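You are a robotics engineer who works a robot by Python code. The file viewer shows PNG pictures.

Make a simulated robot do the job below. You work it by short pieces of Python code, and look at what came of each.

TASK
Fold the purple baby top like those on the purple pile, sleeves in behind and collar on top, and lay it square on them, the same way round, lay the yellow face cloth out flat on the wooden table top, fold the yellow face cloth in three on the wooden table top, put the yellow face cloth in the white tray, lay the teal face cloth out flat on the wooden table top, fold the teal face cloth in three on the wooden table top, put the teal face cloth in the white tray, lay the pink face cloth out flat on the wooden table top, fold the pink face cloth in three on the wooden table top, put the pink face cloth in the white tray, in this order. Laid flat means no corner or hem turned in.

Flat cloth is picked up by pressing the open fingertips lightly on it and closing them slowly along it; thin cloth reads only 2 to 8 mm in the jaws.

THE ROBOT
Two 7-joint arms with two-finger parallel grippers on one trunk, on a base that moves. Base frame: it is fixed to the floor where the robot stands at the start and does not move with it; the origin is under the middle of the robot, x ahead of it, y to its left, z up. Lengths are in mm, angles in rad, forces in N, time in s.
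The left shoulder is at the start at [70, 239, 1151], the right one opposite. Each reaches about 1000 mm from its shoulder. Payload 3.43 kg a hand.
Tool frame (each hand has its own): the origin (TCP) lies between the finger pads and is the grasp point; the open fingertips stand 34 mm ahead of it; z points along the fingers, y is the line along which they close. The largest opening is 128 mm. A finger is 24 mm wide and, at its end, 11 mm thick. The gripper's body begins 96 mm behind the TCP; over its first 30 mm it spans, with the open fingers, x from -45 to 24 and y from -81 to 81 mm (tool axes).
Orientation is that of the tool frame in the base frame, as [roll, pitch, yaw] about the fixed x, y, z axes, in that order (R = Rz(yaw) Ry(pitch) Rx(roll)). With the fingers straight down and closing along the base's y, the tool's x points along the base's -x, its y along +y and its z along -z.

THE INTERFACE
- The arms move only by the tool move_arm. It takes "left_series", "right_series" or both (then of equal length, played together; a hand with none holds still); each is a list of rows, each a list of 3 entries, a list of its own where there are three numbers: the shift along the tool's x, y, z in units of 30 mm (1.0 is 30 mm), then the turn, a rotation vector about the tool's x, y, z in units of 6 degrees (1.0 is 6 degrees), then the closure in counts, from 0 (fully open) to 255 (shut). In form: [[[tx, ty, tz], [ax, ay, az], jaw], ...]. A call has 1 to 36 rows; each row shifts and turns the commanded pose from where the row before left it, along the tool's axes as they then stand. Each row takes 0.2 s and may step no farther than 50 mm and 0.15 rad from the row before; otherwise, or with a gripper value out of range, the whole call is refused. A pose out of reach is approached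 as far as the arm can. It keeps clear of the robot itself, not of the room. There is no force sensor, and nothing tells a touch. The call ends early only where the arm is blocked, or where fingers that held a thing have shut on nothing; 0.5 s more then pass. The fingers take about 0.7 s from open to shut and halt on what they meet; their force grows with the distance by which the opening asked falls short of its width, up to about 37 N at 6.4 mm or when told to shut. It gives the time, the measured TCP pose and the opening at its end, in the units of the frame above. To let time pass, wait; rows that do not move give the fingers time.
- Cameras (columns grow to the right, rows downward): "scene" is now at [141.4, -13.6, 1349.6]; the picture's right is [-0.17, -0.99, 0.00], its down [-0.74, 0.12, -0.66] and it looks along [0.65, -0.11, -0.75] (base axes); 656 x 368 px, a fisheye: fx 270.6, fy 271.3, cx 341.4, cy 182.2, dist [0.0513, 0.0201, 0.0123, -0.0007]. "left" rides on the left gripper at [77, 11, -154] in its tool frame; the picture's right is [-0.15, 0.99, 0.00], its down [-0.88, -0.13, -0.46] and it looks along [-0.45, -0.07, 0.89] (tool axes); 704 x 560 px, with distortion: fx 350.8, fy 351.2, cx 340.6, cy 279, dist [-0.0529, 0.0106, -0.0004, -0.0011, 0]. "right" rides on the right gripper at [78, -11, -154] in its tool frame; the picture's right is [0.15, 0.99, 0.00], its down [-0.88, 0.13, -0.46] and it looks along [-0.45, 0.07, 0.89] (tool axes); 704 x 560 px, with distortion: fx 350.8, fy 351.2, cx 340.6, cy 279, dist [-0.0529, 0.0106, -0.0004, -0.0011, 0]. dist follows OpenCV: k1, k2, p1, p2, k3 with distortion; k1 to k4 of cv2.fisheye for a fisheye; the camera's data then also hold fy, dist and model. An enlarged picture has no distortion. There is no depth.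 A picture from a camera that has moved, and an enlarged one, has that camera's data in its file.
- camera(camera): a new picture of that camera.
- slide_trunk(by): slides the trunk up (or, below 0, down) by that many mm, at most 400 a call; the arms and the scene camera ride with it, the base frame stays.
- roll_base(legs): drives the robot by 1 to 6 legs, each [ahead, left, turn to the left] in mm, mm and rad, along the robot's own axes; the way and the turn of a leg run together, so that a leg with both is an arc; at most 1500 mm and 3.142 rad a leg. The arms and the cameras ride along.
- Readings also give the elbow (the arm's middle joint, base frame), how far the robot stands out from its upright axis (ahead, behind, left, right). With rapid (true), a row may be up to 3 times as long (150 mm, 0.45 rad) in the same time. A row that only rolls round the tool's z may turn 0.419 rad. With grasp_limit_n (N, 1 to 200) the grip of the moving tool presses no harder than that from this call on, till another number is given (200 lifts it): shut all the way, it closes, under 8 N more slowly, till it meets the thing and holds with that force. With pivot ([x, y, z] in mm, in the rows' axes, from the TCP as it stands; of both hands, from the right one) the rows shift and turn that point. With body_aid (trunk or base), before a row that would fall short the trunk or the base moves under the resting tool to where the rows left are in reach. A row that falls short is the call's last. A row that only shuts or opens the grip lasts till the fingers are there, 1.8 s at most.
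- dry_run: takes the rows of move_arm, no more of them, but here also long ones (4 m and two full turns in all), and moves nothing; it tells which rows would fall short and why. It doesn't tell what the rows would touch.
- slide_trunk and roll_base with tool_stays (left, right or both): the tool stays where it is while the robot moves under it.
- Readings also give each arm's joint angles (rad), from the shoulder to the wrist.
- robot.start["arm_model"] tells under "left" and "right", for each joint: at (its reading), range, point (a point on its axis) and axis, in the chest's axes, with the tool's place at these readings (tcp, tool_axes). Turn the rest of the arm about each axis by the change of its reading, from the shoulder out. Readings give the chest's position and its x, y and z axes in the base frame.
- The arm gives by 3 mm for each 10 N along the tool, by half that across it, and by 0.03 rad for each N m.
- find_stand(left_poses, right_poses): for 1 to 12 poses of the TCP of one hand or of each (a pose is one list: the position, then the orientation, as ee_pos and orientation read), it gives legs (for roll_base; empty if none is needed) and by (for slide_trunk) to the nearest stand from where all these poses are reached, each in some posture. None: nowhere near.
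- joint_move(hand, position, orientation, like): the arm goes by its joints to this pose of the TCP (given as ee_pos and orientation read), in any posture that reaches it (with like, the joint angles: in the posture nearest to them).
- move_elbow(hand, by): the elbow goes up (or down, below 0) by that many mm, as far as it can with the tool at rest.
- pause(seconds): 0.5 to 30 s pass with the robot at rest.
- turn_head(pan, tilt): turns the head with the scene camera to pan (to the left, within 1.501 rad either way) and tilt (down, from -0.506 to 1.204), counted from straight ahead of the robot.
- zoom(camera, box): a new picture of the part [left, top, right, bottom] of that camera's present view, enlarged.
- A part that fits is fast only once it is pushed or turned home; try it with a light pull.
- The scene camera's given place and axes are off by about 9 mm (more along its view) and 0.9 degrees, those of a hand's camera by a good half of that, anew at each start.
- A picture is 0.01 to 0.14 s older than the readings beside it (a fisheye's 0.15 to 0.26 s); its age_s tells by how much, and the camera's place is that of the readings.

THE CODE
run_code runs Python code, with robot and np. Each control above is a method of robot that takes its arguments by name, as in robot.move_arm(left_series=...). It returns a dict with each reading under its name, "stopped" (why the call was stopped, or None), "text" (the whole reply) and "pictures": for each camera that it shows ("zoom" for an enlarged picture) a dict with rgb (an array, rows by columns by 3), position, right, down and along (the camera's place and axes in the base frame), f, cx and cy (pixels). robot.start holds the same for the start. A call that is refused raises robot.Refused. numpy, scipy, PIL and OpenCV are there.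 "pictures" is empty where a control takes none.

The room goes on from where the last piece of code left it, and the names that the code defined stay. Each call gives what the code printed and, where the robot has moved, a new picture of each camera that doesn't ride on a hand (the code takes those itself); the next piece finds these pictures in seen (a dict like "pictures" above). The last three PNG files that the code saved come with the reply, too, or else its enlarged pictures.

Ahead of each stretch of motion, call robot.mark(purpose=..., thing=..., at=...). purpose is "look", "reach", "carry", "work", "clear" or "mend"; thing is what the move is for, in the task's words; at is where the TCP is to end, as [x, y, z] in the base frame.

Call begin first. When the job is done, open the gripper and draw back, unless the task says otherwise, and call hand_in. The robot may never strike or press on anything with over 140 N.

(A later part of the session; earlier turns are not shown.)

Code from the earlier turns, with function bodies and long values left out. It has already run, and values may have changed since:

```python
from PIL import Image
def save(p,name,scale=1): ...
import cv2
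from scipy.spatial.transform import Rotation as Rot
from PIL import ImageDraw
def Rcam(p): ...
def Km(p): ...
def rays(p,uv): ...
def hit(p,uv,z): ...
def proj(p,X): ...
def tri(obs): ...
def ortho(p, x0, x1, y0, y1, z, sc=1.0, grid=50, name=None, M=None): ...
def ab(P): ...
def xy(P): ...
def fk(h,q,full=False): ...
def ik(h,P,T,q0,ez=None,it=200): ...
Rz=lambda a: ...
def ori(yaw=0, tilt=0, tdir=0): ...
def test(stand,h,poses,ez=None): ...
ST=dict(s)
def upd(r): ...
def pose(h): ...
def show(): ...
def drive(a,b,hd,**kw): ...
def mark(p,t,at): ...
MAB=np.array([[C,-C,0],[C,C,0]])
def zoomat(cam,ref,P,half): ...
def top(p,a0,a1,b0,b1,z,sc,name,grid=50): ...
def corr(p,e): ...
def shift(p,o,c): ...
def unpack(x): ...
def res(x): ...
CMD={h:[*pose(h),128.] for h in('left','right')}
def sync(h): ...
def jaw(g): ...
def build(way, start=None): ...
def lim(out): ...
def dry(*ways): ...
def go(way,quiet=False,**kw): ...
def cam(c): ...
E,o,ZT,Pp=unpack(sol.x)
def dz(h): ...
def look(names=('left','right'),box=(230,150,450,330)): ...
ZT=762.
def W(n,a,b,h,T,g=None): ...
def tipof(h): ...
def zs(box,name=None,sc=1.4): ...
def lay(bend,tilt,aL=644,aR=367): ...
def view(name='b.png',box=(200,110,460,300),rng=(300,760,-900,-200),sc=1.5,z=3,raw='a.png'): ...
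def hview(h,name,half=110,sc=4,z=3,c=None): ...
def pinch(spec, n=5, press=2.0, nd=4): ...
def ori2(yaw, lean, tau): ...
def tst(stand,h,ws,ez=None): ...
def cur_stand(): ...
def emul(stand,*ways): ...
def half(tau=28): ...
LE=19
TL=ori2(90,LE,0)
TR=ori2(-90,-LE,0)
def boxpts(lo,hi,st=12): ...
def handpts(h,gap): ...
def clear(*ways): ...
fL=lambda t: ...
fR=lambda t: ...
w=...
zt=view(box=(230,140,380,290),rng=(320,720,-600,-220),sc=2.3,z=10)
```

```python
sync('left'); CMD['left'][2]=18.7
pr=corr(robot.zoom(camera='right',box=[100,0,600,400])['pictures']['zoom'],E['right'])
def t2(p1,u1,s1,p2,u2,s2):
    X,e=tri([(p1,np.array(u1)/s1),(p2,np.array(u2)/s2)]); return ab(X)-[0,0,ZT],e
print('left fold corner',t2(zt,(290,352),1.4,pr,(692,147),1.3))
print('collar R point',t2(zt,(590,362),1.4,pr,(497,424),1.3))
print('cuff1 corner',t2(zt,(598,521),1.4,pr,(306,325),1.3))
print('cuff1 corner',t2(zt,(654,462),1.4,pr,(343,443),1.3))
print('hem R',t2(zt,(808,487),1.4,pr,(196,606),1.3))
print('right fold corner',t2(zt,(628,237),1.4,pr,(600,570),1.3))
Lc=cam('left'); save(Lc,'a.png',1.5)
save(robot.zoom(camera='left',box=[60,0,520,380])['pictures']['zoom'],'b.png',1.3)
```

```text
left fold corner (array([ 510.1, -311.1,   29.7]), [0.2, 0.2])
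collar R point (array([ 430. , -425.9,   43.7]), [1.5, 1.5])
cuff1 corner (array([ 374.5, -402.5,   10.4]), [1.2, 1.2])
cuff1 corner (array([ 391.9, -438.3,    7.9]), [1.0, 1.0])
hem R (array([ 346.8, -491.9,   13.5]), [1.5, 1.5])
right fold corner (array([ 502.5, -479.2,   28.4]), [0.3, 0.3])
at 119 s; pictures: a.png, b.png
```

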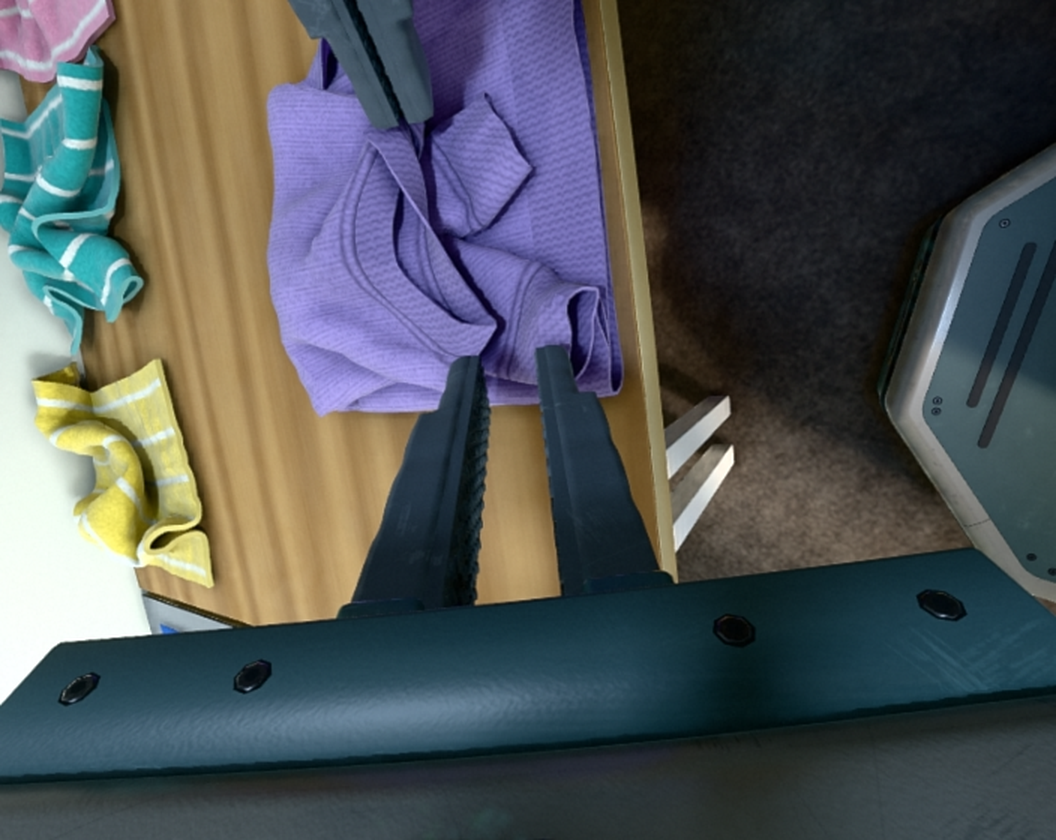

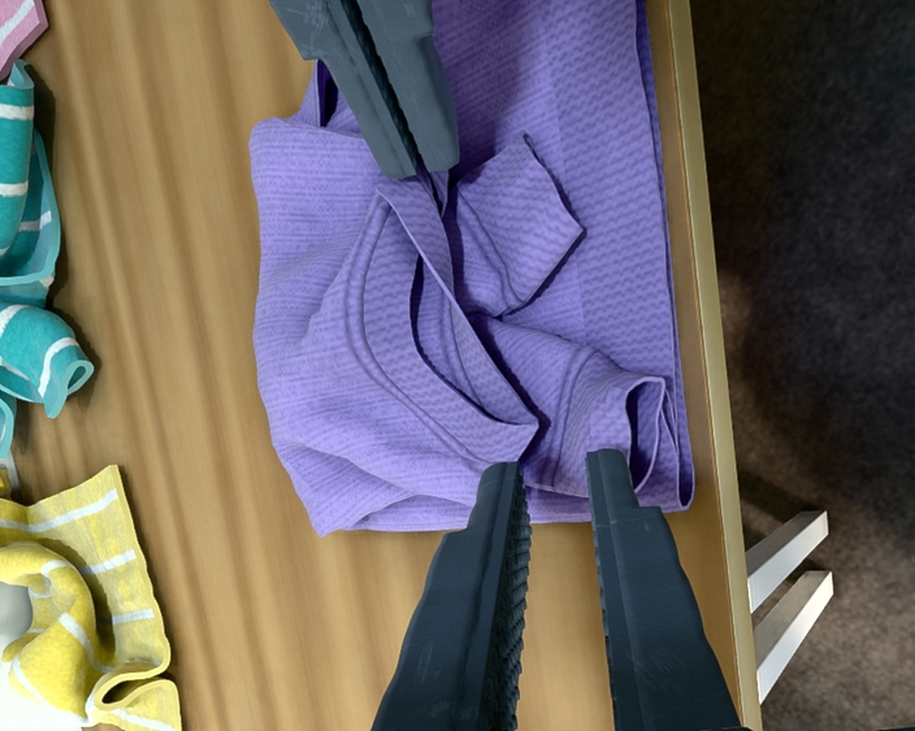

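```python
from scipy.ndimage import uniform_filter, gaussian_filter, median_filter
def hmap(ps,a0,a1,b0,b1,hs=np.arange(0,66,1.5),sc=2.0,win=13,name='h.png',vmax=60):
    best=[]
    for h in hs:
        G=[];Ms=[]
        for p in ps:
            im=ortho(p,a0,a1,b0,b1,ZT+h,sc,0,None,MAB).astype('f4'); g=np.log(im.mean(2)+8)
            Ms.append(im.sum(2)>0); g=gaussian_filter(g,0.8*sc/2); g=g-gaussian_filter(g,5*sc); G.append(g)
        tot=0;cnt=0
        for i in range(len(ps)):
            for j in range(i):
                f=lambda x:gaussian_filter(x,win*sc/3.)
                n=f(G[i]*G[j])/np.sqrt((f(G[i]**2)+1e-5)*(f(G[j]**2)+1e-5)); m=Ms[i]&Ms[j]
                tot=tot+np.maximum(n,0)**2*m; cnt+=1
        best.append(tot/cnt)
    B=np.array(best); Hm=np.array(hs)[B.argmax(0)]; Q=B.max(0)
    col=cv2.applyColorMap(np.clip(Hm/vmax*255,0,255).astype('u1'),cv2.COLORMAP_TURBO)[:,:,::-1].copy()
    col[Q<0.08]=40
    I=Image.fromarray(col).resize((col.shape[1]*2,col.shape[0]*2),0); d=ImageDraw.Draw(I)
    for a in np.arange(np.ceil(a0/20)*20+20,a1-5,20):
        d.text((1,(a1-a)*sc*2-5),str(int(a)),fill=(255,255,255))
        for b in np.arange(np.ceil(b0/20)*20+20,b1-10,20):
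            i=int((a1-a)*sc);j=int((b1-b)*sc)
            if Q[i,j]>0.08: d.text((j*2-6,i*2-5),'%d'%Hm[i,j],fill=(0,0,0))
    for b in np.arange(np.ceil(b0/20)*20+20,b1-5,20): d.text(((b1-b)*sc*2-10,1),str(int(b)),fill=(255,255,255))
    I.save(name); return Hm,Q
pl=corr(robot.zoom(camera='left',box=[120,0,460,320])['pictures']['zoom'],E['left'])
pr=corr(robot.zoom(camera='right',box=[170,0,520,360])['pictures']['zoom'],E['right'])
ps=zs((262,165,372,260))
Hm,Q=hmap([pl,pr,ps],330,550,-510,-290,name='a.png')
```

```text
at 119 s; pictures: a.png
```

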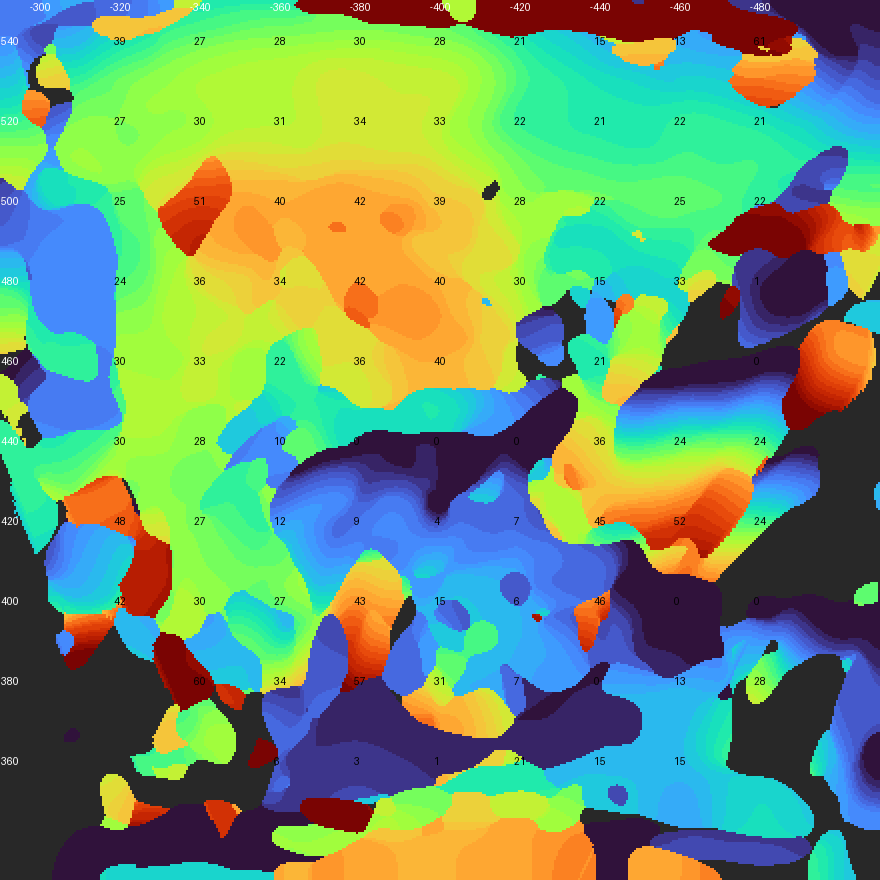

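```python
def dry(*ways,quiet=False):
    st_=dict(CMD); tot={}; ok=True
    for w_ in ways:
        out,ends,_=build(w_,st_); l=lim(out); st_={**st_,**ends}
        if any(v[0]>36 or v[1]>49.9 or v[2]>0.149 for v in l.values()): ok=False; print('LIMIT',{k:(v[0],float(v[1]),float(v[2])) for k,v in l.items()})
        n=len(next(iter(out.values())))
        for h in('left','right'):
            tot.setdefault(h+'_series',[]).extend(out.get(h+'_series',[[[0,0,0],[0,0,0],jaw(st_[h][2])]]*n))
    n=len(tot['left_series']); m=int(np.ceil(n/36))
    if m>1:
        for k_,v in tot.items():
            nv=[]
            for i in range(0,n,m):
                Rr=np.eye(3);t=np.zeros(3)
                for r_ in v[i:i+m]: t=t+Rr@np.array(r_[0]); Rr=Rr@Rot.from_rotvec(np.radians(np.array(r_[1])*6.)).as_matrix()
                nv.append([t.tolist(),(np.degrees(Rot.from_matrix(Rr).as_rotvec())/6).tolist(),r_[2]])
            tot[k_]=nv
    tx=robot.dry_run(**tot)['text']; print('dry (x%d):'%m,tx)
    return ok and tx.startswith('every row')
w={'left':[W(5,395,-312,75,ori2(72,19,15),20),W(9,455,-275,105,ori2(5,18,0),24),W(9,440,-320,100,ori2(-60,24,0),24),W(6,418,-378,75,ori2(-90,27,0),24)]}
clear(w)
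if dry(w):
    mark('mend','purple baby top',(418,-363,830))
    r=go(w)
    save(robot.zoom(camera='left',box=[130,20,530,380])['pictures']['zoom'],'a.png',1.3)
    pl=cam('left'); pr=corr(robot.zoom(camera='right',box=[170,0,520,360])['pictures']['zoom'],E['right']); save(pr,'b.png',1.3)
    ps=zs((262,165,372,260),'c.png')
```

```text
hand gap min 33 at row 0; max a 535, min b -595, min h 21.4
dry (x1): every row is in reach
t 125.5 stop None stand [ -70.8 -215.9] hd 27.0 chest z 1151.5
left [ 417.8 -362.1  867.3] z-ax [0.0, -0.45, -0.89] y-ax [1.0, -0.0, 0.0] gap 24.9 elbow [ 490.7   36.8 1234. ] q [1.83, 0.49, -2.11, 2.17, -1.89, 0.68, -2.6]
right [ 402.1 -448.8  820.2] z-ax [0.44, 0.32, -0.84] y-ax [0.88, -0.0, 0.47] gap 2.2 elbow [ 145.  -823.8 1066. ] q [1.32, 0.76, -1.69, 2.25, -2.26, 0.99, -0.32]
  dev left [-0.2  0.5  0. ] rot 0.005 gap 24.9
at 125 s; pictures: scene, a.png, b.png, c.png
```

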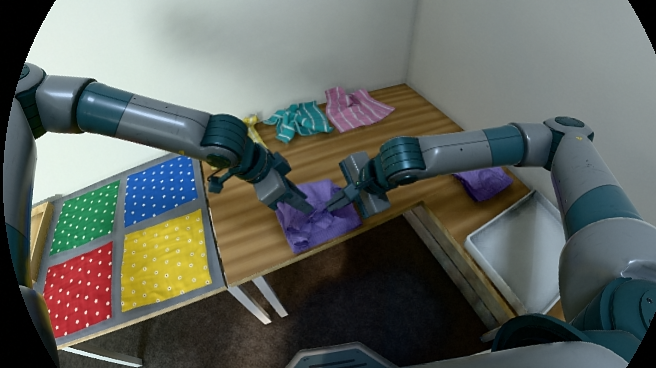

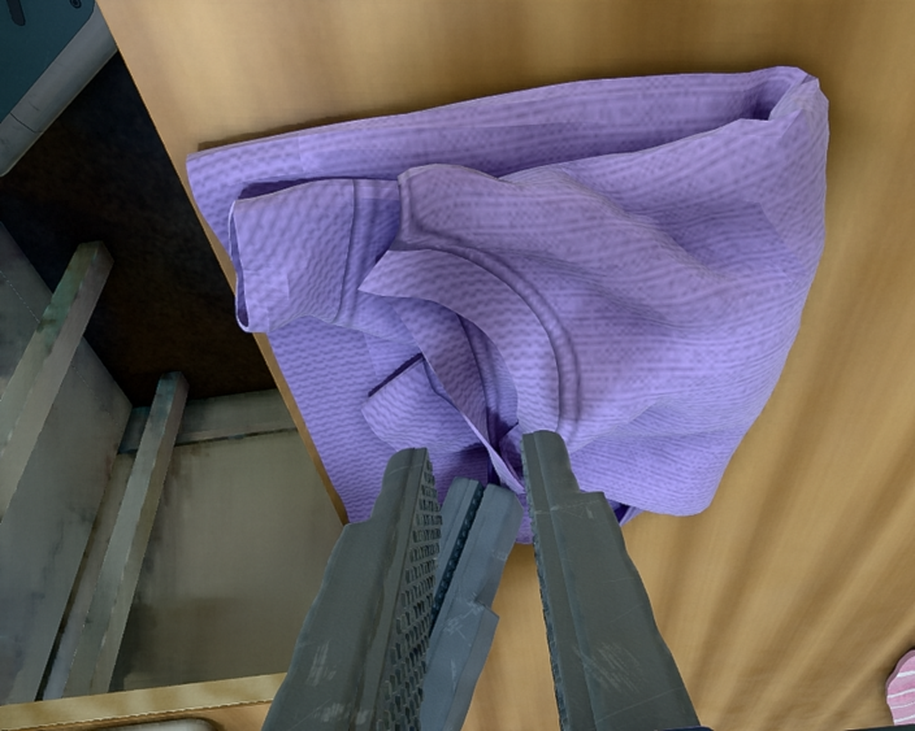

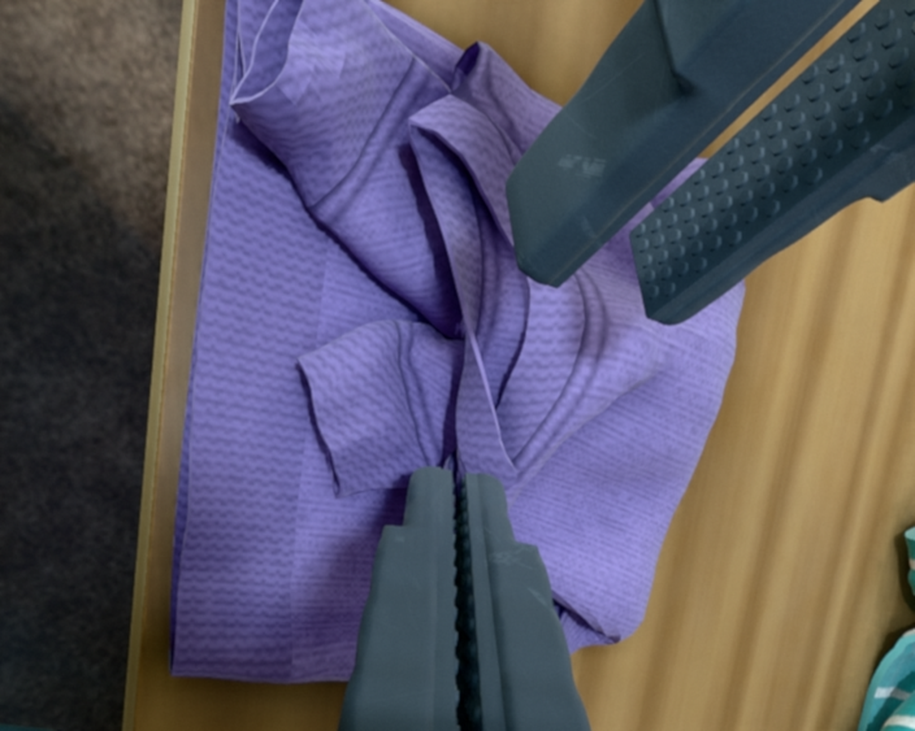

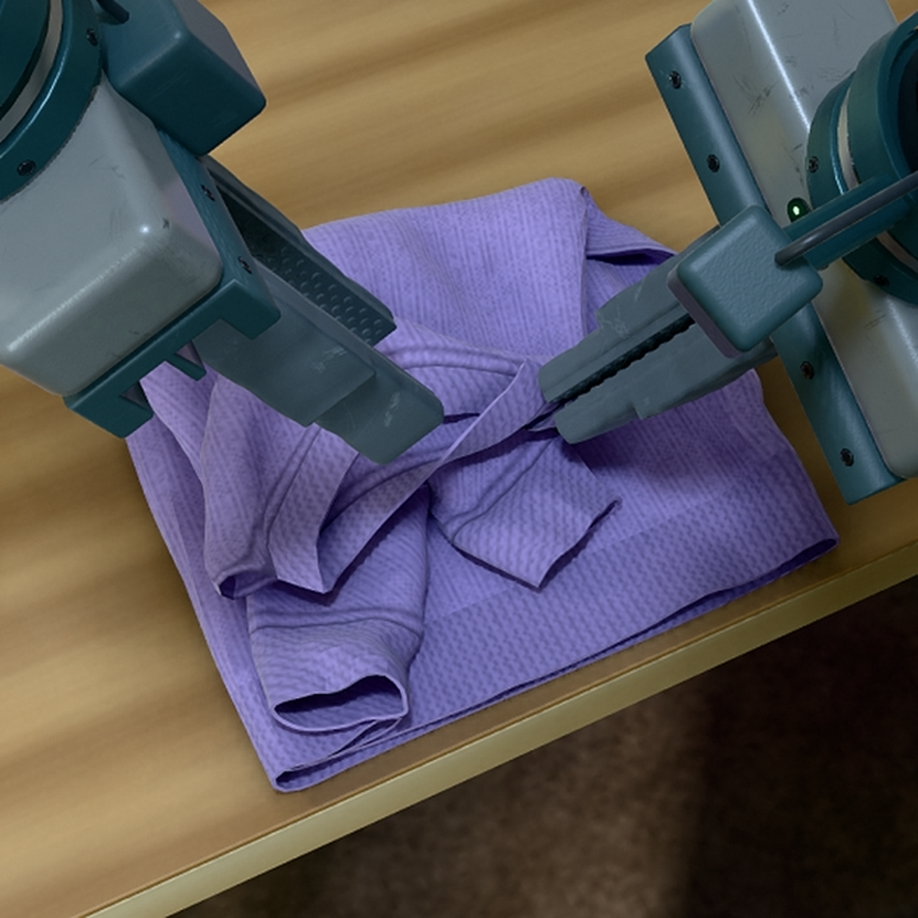

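```python
plz=corr(robot.zoom(camera='left',box=[130,20,530,380])['pictures']['zoom'],E['left'])
def t3(*obs):
    X,e=tri([(p,np.array(u)/s_) for p,u,s_ in obs]); return ab(X)-[0,0,ZT],e
print('collar L',t3((plz,(361,289),1.3),(pr,(410,121),1.3),(ps,(325,592),1.4)))
print('collar R',t3((pr,(512,470),1.3),(ps,(524,361),1.4)))
print('shoulder L',t3((plz,(400,178),1.3),(pr,(470,45),1.3),(ps,(222,590),1.4)))
print('hem L',t3((plz,(189,160),1.3),(ps,(276,786),1.4)))
print('hem R',t3((pr,(174,676),1.3),(ps,(836,543),1.4)))
# band edge: intersect rays of the left view with the edge curve of the scene view
curveS=np.array([(325,592),(380,528),(440,466),(490,408),(524,361)])/1.4
curveL=np.array([(361,289),(400,318),(430,362),(470,420),(505,470)])/1.3
from scipy.interpolate import interp1d
cs=interp1d(np.linspace(0,1,5),curveS,axis=0)(np.linspace(0,1,200))
for u in curveL:
    o_=[tri([(plz,u),(ps,c)]) for c in cs]; i=np.argmin([e[0] for X,e in o_]); print(ab(o_[i][0])-[0,0,ZT],o_[i][1])
```

```text
collar L (array([ 390.9, -341.7,   30.2]), [0.0, 0.8, 0.8])
collar R (array([ 430.8, -425.7,   42.3]), [1.7, 1.7])
shoulder L (array([ 408.4, -315. ,   25.1]), [0.3, 1.1, 1.1])
hem L (array([ 351.6, -308. ,    9.6]), [0.0, 0.0])
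hem R (array([ 347.7, -493.2,    9. ]), [1.8, 1.8])
[ 391.1 -341.3   31. ] [0.2, 0.2]
[ 399.5 -354.1   29.1] [0.1, 0.1]
[ 405.8 -369.6   32.8] [0.0, 0.0]
[ 415.1 -393.1   37.2] [0.0, 0.0]
[ 424.4 -414.2   43.3] [0.1, 0.1]
at 125 s; pictures: 164_zoom.png
```

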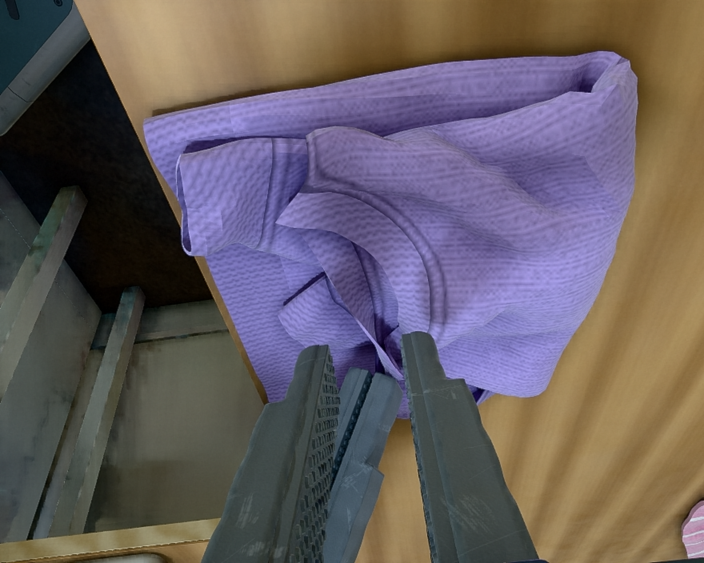

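```python
TL=ori2(-90,22,0)
w={'left':[W(3,413,-381,50,TL,19),W(4,413,-386,22,TL,19),W(3,413,-386.5,21.5,TL,0),W(1,413,-386.5,21.5,TL,0)]}
clear(w)
if dry(w):
    r=go(w)
    save(robot.zoom(camera='left',box=[130,20,530,380])['pictures']['zoom'],'a.png',1.3)
    save(robot.zoom(camera='right',box=[170,0,520,360])['pictures']['zoom'],'b.png',1.3)
```

```text
hand gap min 27 at row 3; max a 499, min b -595, min h 17.0
dry (x1): every row is in reach
t 133.3 stop None stand [ -70.8 -215.9] hd 27.0 chest z 1151.3
left [ 412.7 -373.4  815. ] z-ax [0.01, -0.37, -0.93] y-ax [1.0, -0.0, 0.01] gap 2.0 elbow [ 497.8   -7.1 1209. ] q [1.76, 0.39, -2.15, 2.09, -1.93, 0.71, -2.55]
right [ 401.8 -449.2  819.9] z-ax [0.44, 0.32, -0.84] y-ax [0.88, -0.0, 0.47] gap 2.2 elbow [ 145.  -823.8 1066. ] q [1.32, 0.76, -1.69, 2.25, -2.26, 0.99, -0.32]
  dev left [-0.3  0.3 -0. ] rot 0.008 gap 2.0
at 134 s; pictures: scene, a.png, b.png
```

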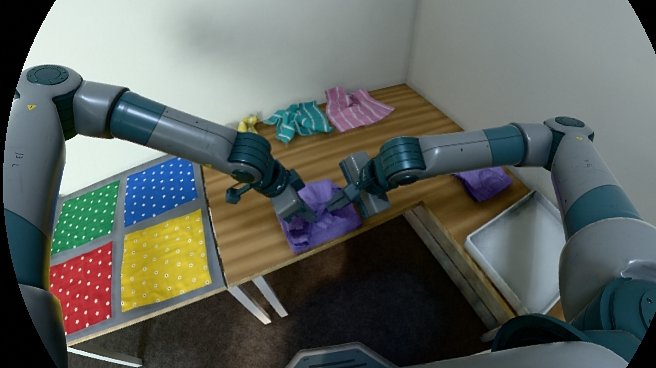

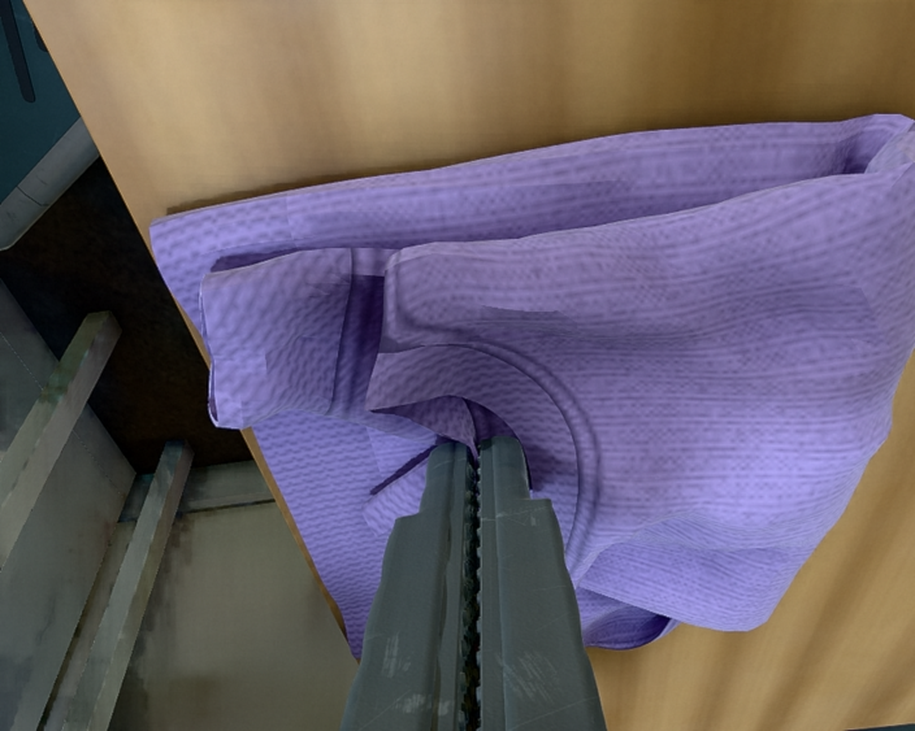

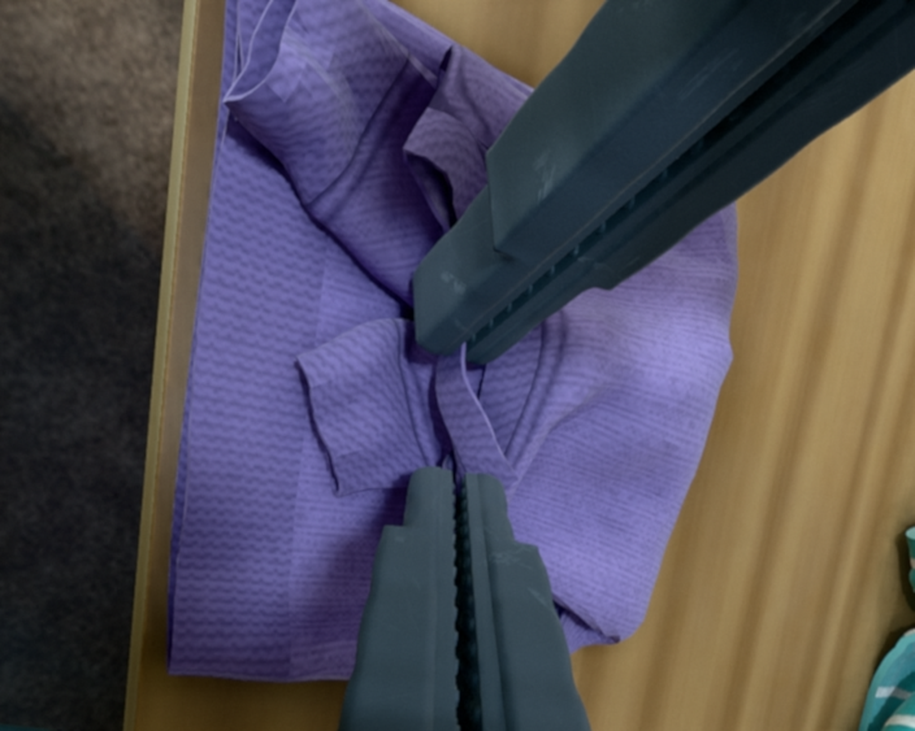

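```python
w={'right':[W(2,417,-438,31,fR(28),14),W(4,405,-475,62,ori2(-88,-22,22),20),W(9,375,-530,85,ori2(-35,-12,6),26),W(7,362,-486,45,ori(0),26)],
   'left':[W(4,413,-386.5,21.5,TL),W(5,432,-386,75,ori2(-90,22,-2)),W(6,482,-386,128,ori2(-90,22,-8)),W(7,482,-386,128,ori2(-90,22,-8))]}
clear(w)
if dry(w):
    mark('mend','purple baby top',(362,-486,841))
    r=go(w)
    ps=zs((262,150,382,270),'a.png')
    hview('right','b.png',half=110,sc=4,c=(420,-440))
    save(robot.zoom(camera='left',box=[100,20,560,400])['pictures']['zoom'],'c.png',1.3)
```

```text
hand gap min 29 at row 1; max a 590, min b -670, min h 17.0
dry (x1): left hand would fall short: row 13, 14 (row 13: joint 7 at its end (1 is at the shoulder); short by 10.0 mm and 0.017 rad; another posture of the arm reaches the last pose; with body_aid the robot looks for a place from which the rows are in reach)
at 136 s; pictures: scene
```

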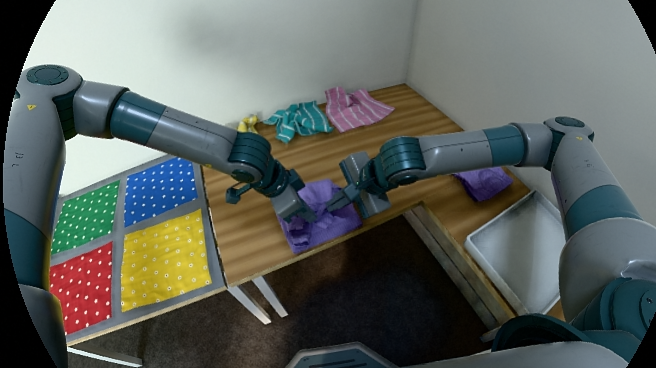

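```python
TL2=ori2(-87,20,2)
w={'right':[W(2,417,-438,31,fR(28),14),W(4,405,-475,62,ori2(-88,-22,22),20),W(9,375,-530,85,ori2(-35,-12,6),26),W(7,362,-486,45,ori(0),26)],
   'left':[W(4,413,-386.5,21.5,TL),W(5,432,-386,75,ori2(-89,21,1)),W(6,482,-386,128,TL2),W(7,482,-386,128,TL2)]}
clear(w)
if dry(w):
    mark('mend','purple baby top',(362,-486,841))
    r=go(w)
    ps=zs((262,150,382,270),'a.png')
    hview('right','b.png',half=110,sc=4,c=(420,-440))
    save(robot.zoom(camera='left',box=[100,20,560,400])['pictures']['zoom'],'c.png',1.3)
```

```text
hand gap min 29 at row 1; max a 560, min b -670, min h 17.0
dry (x1): every row is in reach
t 143.9 stop None stand [ -70.8 -215.9] hd 27.0 chest z 1155.9
left [ 481.  -373.4  921.8] z-ax [0.03, -0.34, -0.94] y-ax [1.0, 0.05, 0.02] gap 2.0 elbow [ 481.5   17.7 1283. ] q [1.93, 0.44, -2.08, 1.96, -1.5, 0.8, -2.88]
right [ 362.6 -485.9  840.5] z-ax [-0.0, -0.0, -1.0] y-ax [0.0, 1.0, -0.0] gap 24.6 elbow [ 217.8 -779.2 1163. ] q [1.61, 0.57, -1.86, 2.11, -1.68, 1.33, -1.91]
  dev right [ 0.6  0.1 -0.5] rot 0.006 gap 24.6
  dev left [ 0.1  1.  -0.1] rot 0.002 gap 2.0
at 144 s; pictures: scene, a.png, b.png, c.png
```

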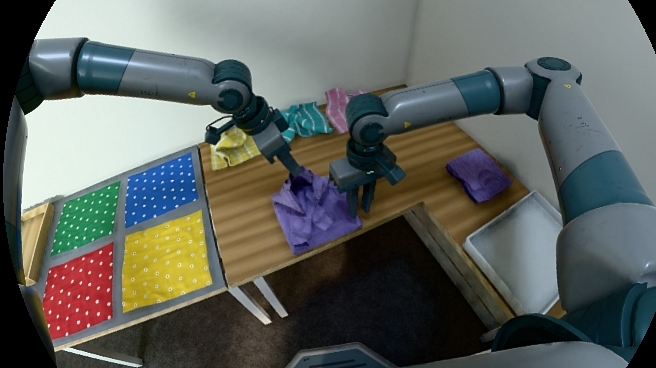

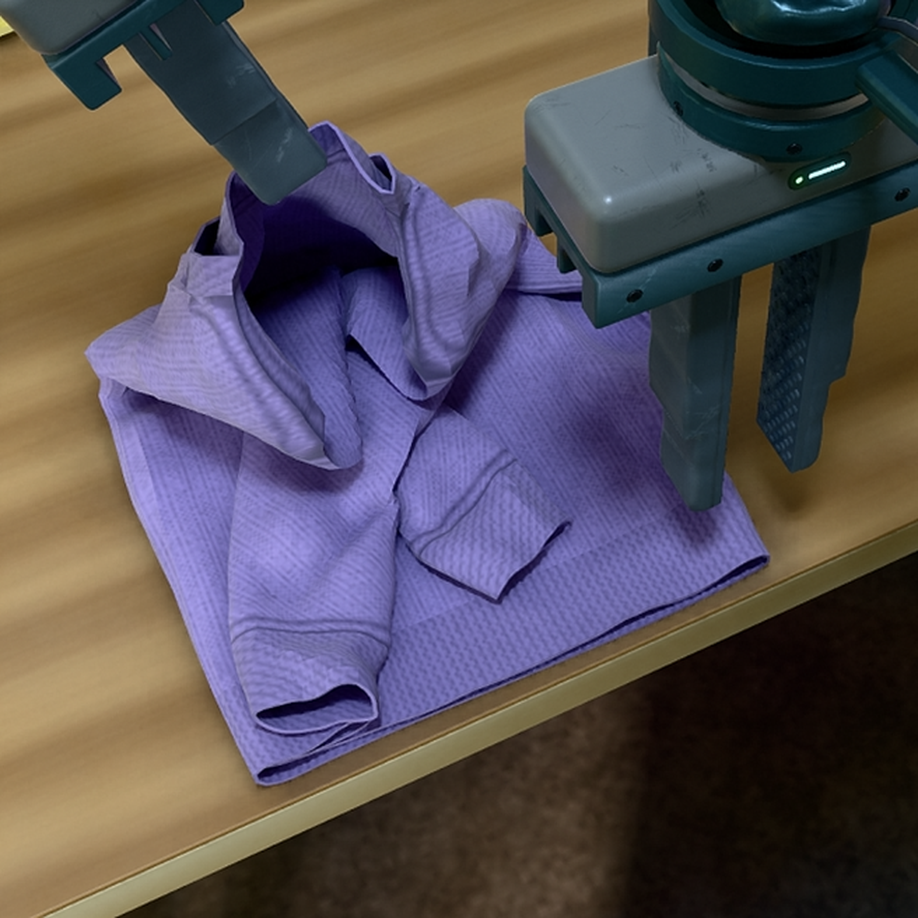

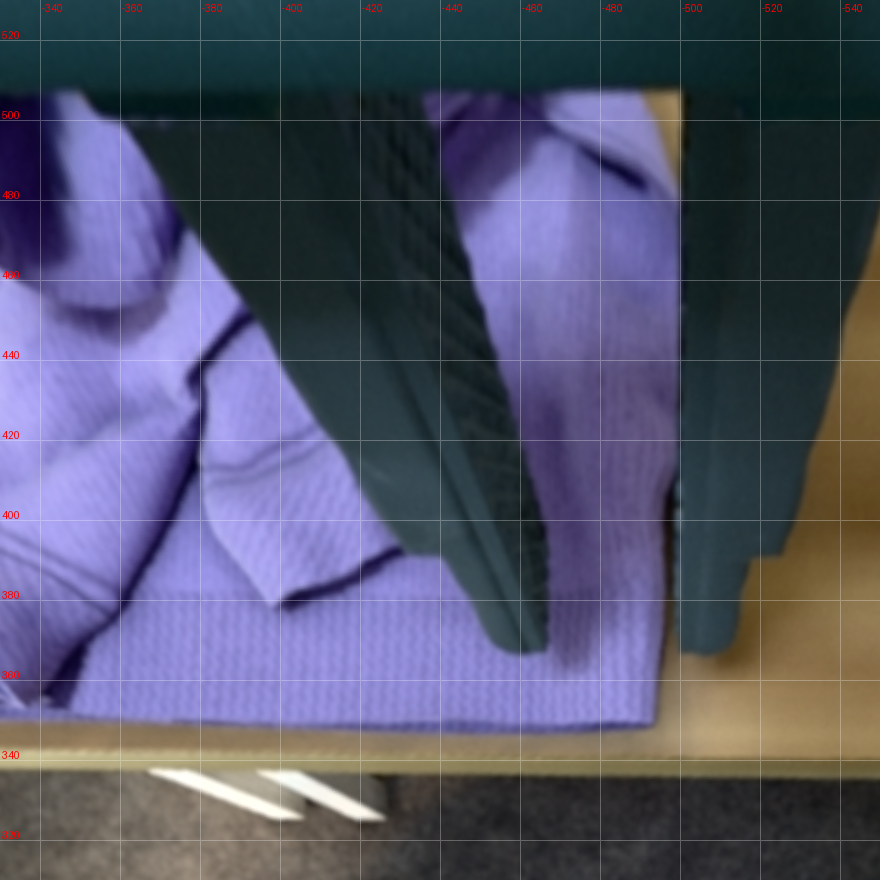

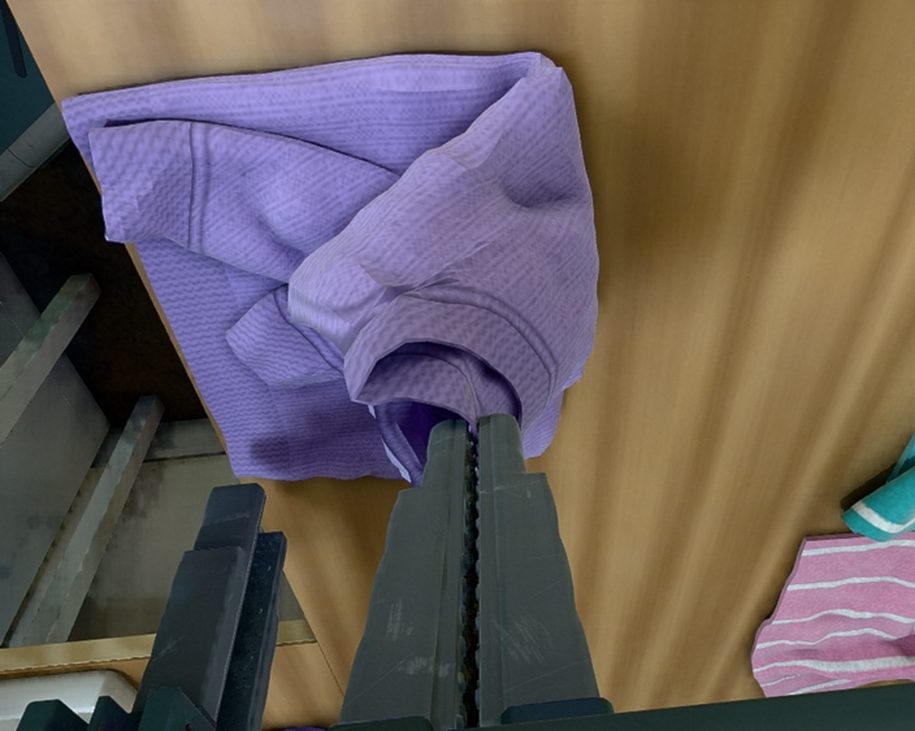

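```python
T0=ori(0)
w={'right':[W(4,363,-484,-0.8,T0),W(5,363,-475,-1.8,T0,0),W(1,363,-474.5,-1.8,T0,0)]}
r=go(w,quiet=True)
if ST['right_finger_gap']>1.5:
    w={'right':[W(4,364,-466,22,ori2(0,0,4)),W(5,365,-441,14,ori2(0,0,10))]}
    clear(w)
    if dry(w):
        mark('work','purple baby top',(359,-441,809))
        r=go(w)
ps=zs((262,150,382,270),'a.png')
save(robot.zoom(camera='right',box=[150,100,520,400])['pictures']['zoom'],'b.png',1.3)
save(robot.zoom(camera='left',box=[100,20,560,400])['pictures']['zoom'],'c.png',1.3)
```

```text
dev right [ 0.6 -0.8  2.1] rot 0.003 gap 3.3
hand gap min 39 at row 8; max a 560, min b -556, min h -1.8
dry (x1): every row is in reach
t 148.5 stop None stand [ -70.7 -216. ] hd 27.0 chest z 1155.6
left [ 480.8 -373.5  921.8] z-ax [0.03, -0.34, -0.94] y-ax [1.0, 0.05, 0.02] gap 2.0 elbow [ 481.5   17.7 1283. ] q [1.93, 0.44, -2.08, 1.96, -1.5, 0.8, -2.88]
right [ 359.5 -441.1  809.3] z-ax [0.17, 0.0, -0.98] y-ax [0.0, 1.0, 0.01] gap 3.3 elbow [ 237.6 -758.  1132. ] q [1.54, 0.5, -1.88, 2.22, -1.98, 1.3, -1.66]
  dev right [ 0.4 -0.1 -0.2] rot 0.006 gap 3.3
at 149 s; pictures: scene, a.png, b.png, c.png
```

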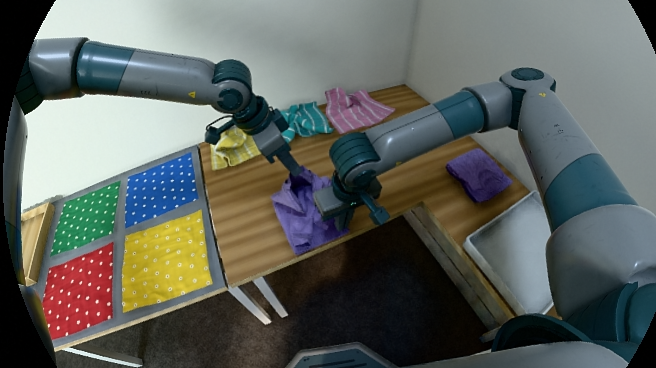

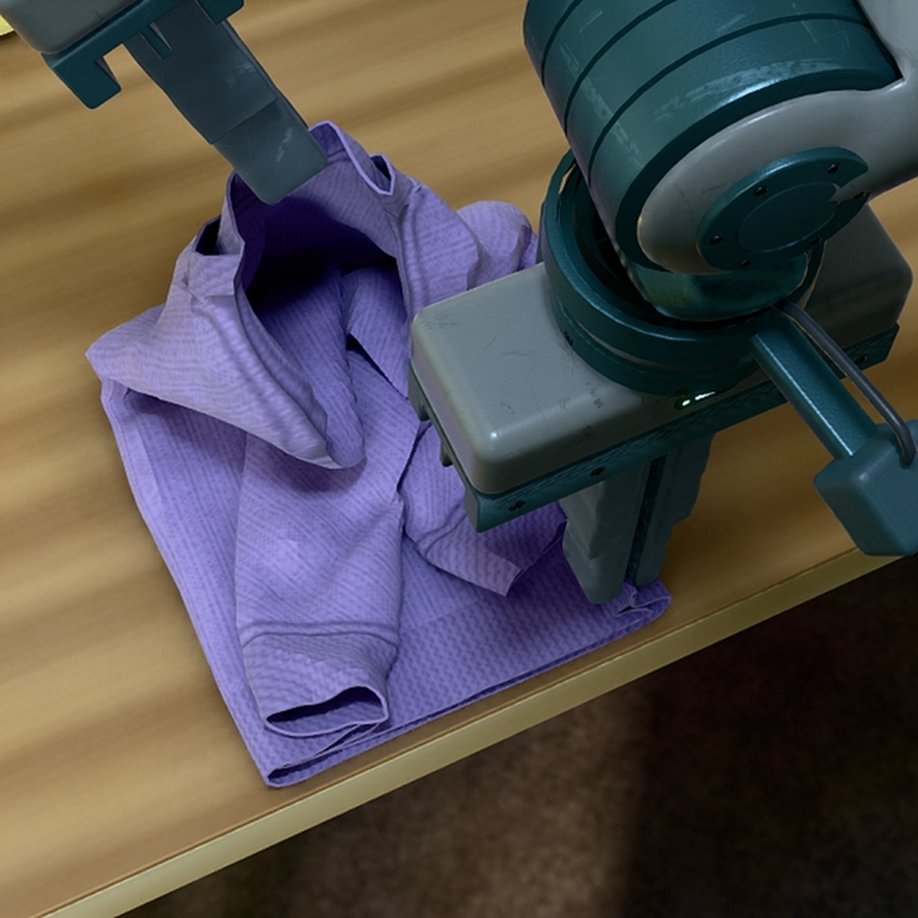

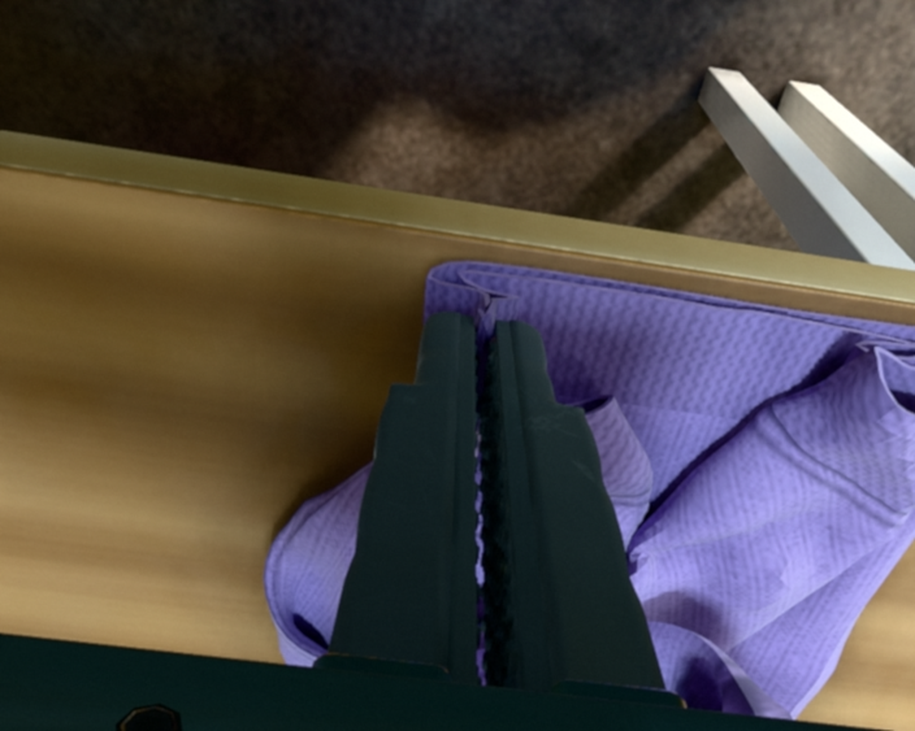

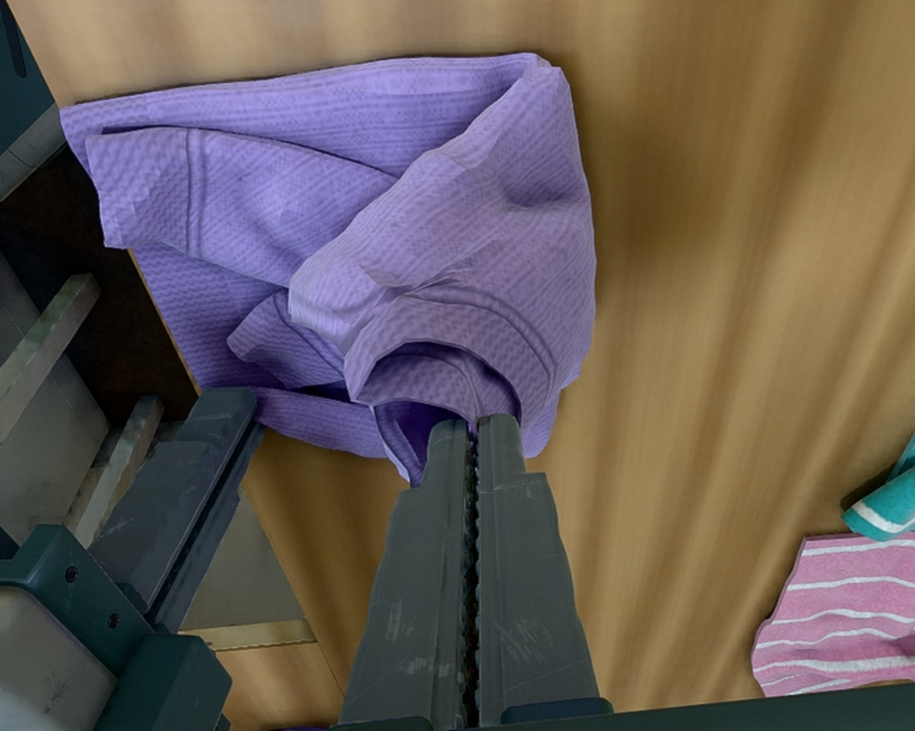

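```python
TR3=ori2(0,-24,14)
w={'right':[W(7,363,-441,15,TR3),W(9,363,-441,15,TR3)],
   'left':[W(4,462,-388,128,ori2(-88,22,4)),W(6,412,-390,88,ori2(-90,27,10)),W(6,390,-390,30,ori2(-90,30,18))]}
clear(w)
if dry(w):
    mark('work','purple baby top',(381,-373,820))
    r=go(w)
ps=zs((262,165,382,280),'a.png')
save(robot.zoom(camera='right',box=[150,100,620,420])['pictures']['zoom'],'b.png',1.3)
save(robot.zoom(camera='left',box=[130,20,630,420])['pictures']['zoom'],'c.png',1.3)
```

```text
hand gap min 32 at row 16; max a 560, min b -623, min h 7.8
dry (x1): every row is in reach
t 152.5 stop None stand [ -70.8 -215.9] hd 27.0 chest z 1156.1
left [ 381.1 -372.4  819.4] z-ax [0.27, -0.5, -0.82] y-ax [0.95, 0.0, 0.31] gap 2.0 elbow [ 502.1   -8.4 1154. ] q [1.61, 0.39, -2.1, 2.34, -2.59, 1.07, -2.17]
right [ 355.8 -455.   806.4] z-ax [0.22, 0.41, -0.89] y-ax [-0.09, 0.91, 0.39] gap 3.3 elbow [ 137.9 -833.7 1100. ] q [1.42, 0.79, -1.82, 2.21, -1.92, 0.88, -2.02]
  dev right [ 0.3 -0.1 -0.7] rot 0.005 gap 3.3
  dev left [ 0.2  0.6 -0.6] rot 0.004 gap 2.0
at 153 s; pictures: scene, a.png, b.png, c.png
```

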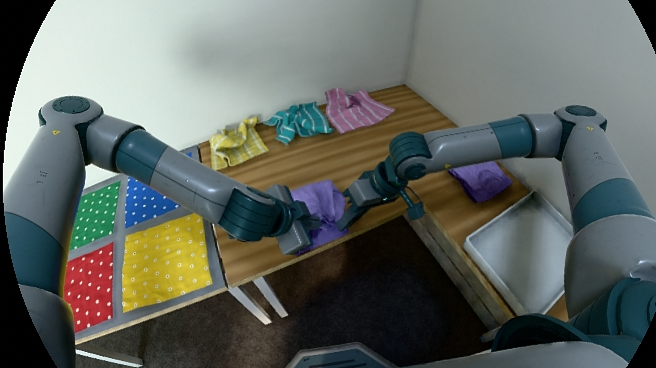

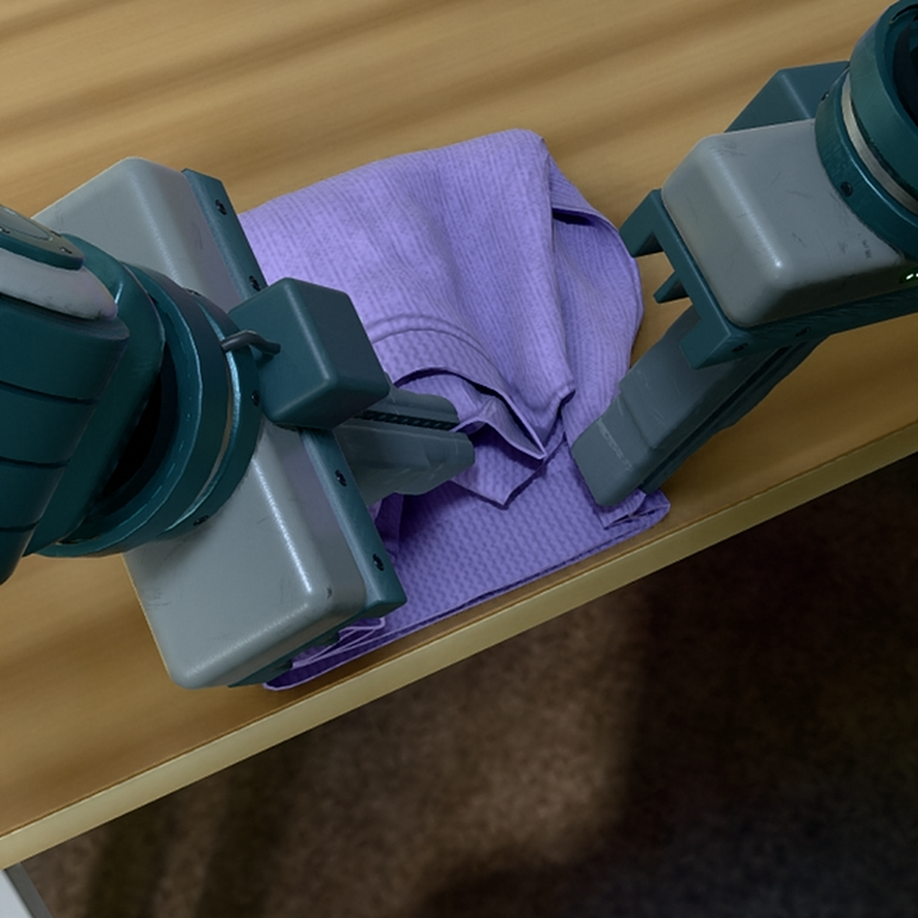

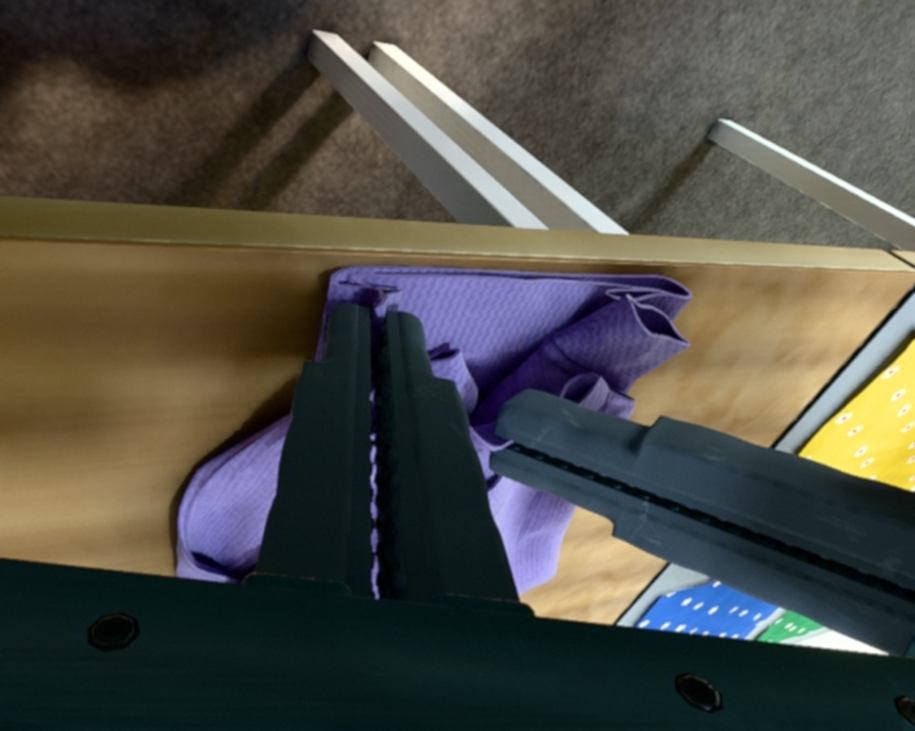

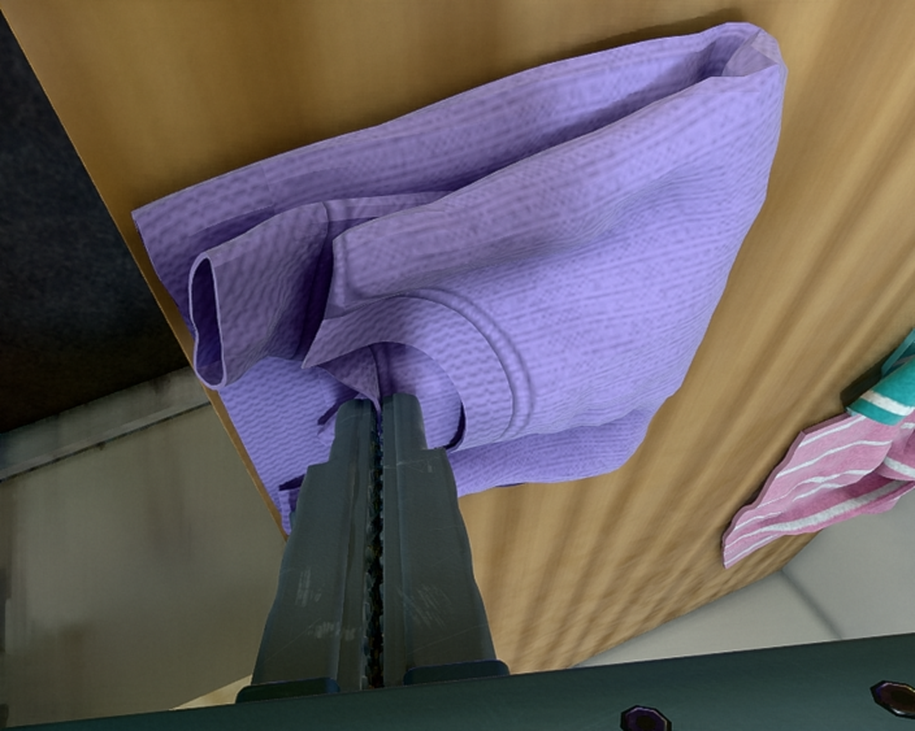

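```python
w={'left':[W(5,415,-389,92,ori2(-90,26,10)),W(6,510,-386,150,ori2(-78,20,4)),W(6,625,-384,85,ori2(-58,16,0)),W(5,672,-384,22,ori2(-50,14,-4))],
   'right':[W(11,363,-441,15,TR3),W(6,365,-441,15,ori2(0,-14,12)),W(5,374,-441,15,ori2(0,-6,10))]}
clear(w)
if dry(w):
    mark('mend','purple baby top',(674,-376,817))
    r=go(w)
zt=view(box=(230,120,390,290),rng=(320,720,-600,-220),sc=2.3,z=6)
save(robot.zoom(camera='left',box=[0,0,500,400])['pictures']['zoom'],'c.png',1.3)
```

```text
hand gap min 32 at row 0; max a 776, min b -623, min h 7.8
dry (x1): every row is in reach
t 161.1 stop None stand [ -70.8 -215.9] hd 27.0 chest z 1155.7
left [ 674.6 -374.9  817.6] z-ax [-0.06, -0.24, -0.97] y-ax [0.75, 0.62, -0.2] gap 2.0 elbow [ 499.9  -43.1 1127. ] q [1.52, 0.32, -1.8, 1.08, -1.31, 1.15, -2.99]
right [ 368.1 -444.9  809.1] z-ax [0.17, 0.11, -0.98] y-ax [-0.02, 0.99, 0.1] gap 3.3 elbow [ 217.8 -777.8 1129. ] q [1.52, 0.57, -1.87, 2.19, -1.96, 1.19, -1.76]
  dev left [0.3 0.9 0.7] rot 0.005 gap 2.0
  dev right [-0.  -0.4 -1.2] rot 0.003 gap 3.3
at 161 s; pictures: scene, a.png, b.png, c.png
```

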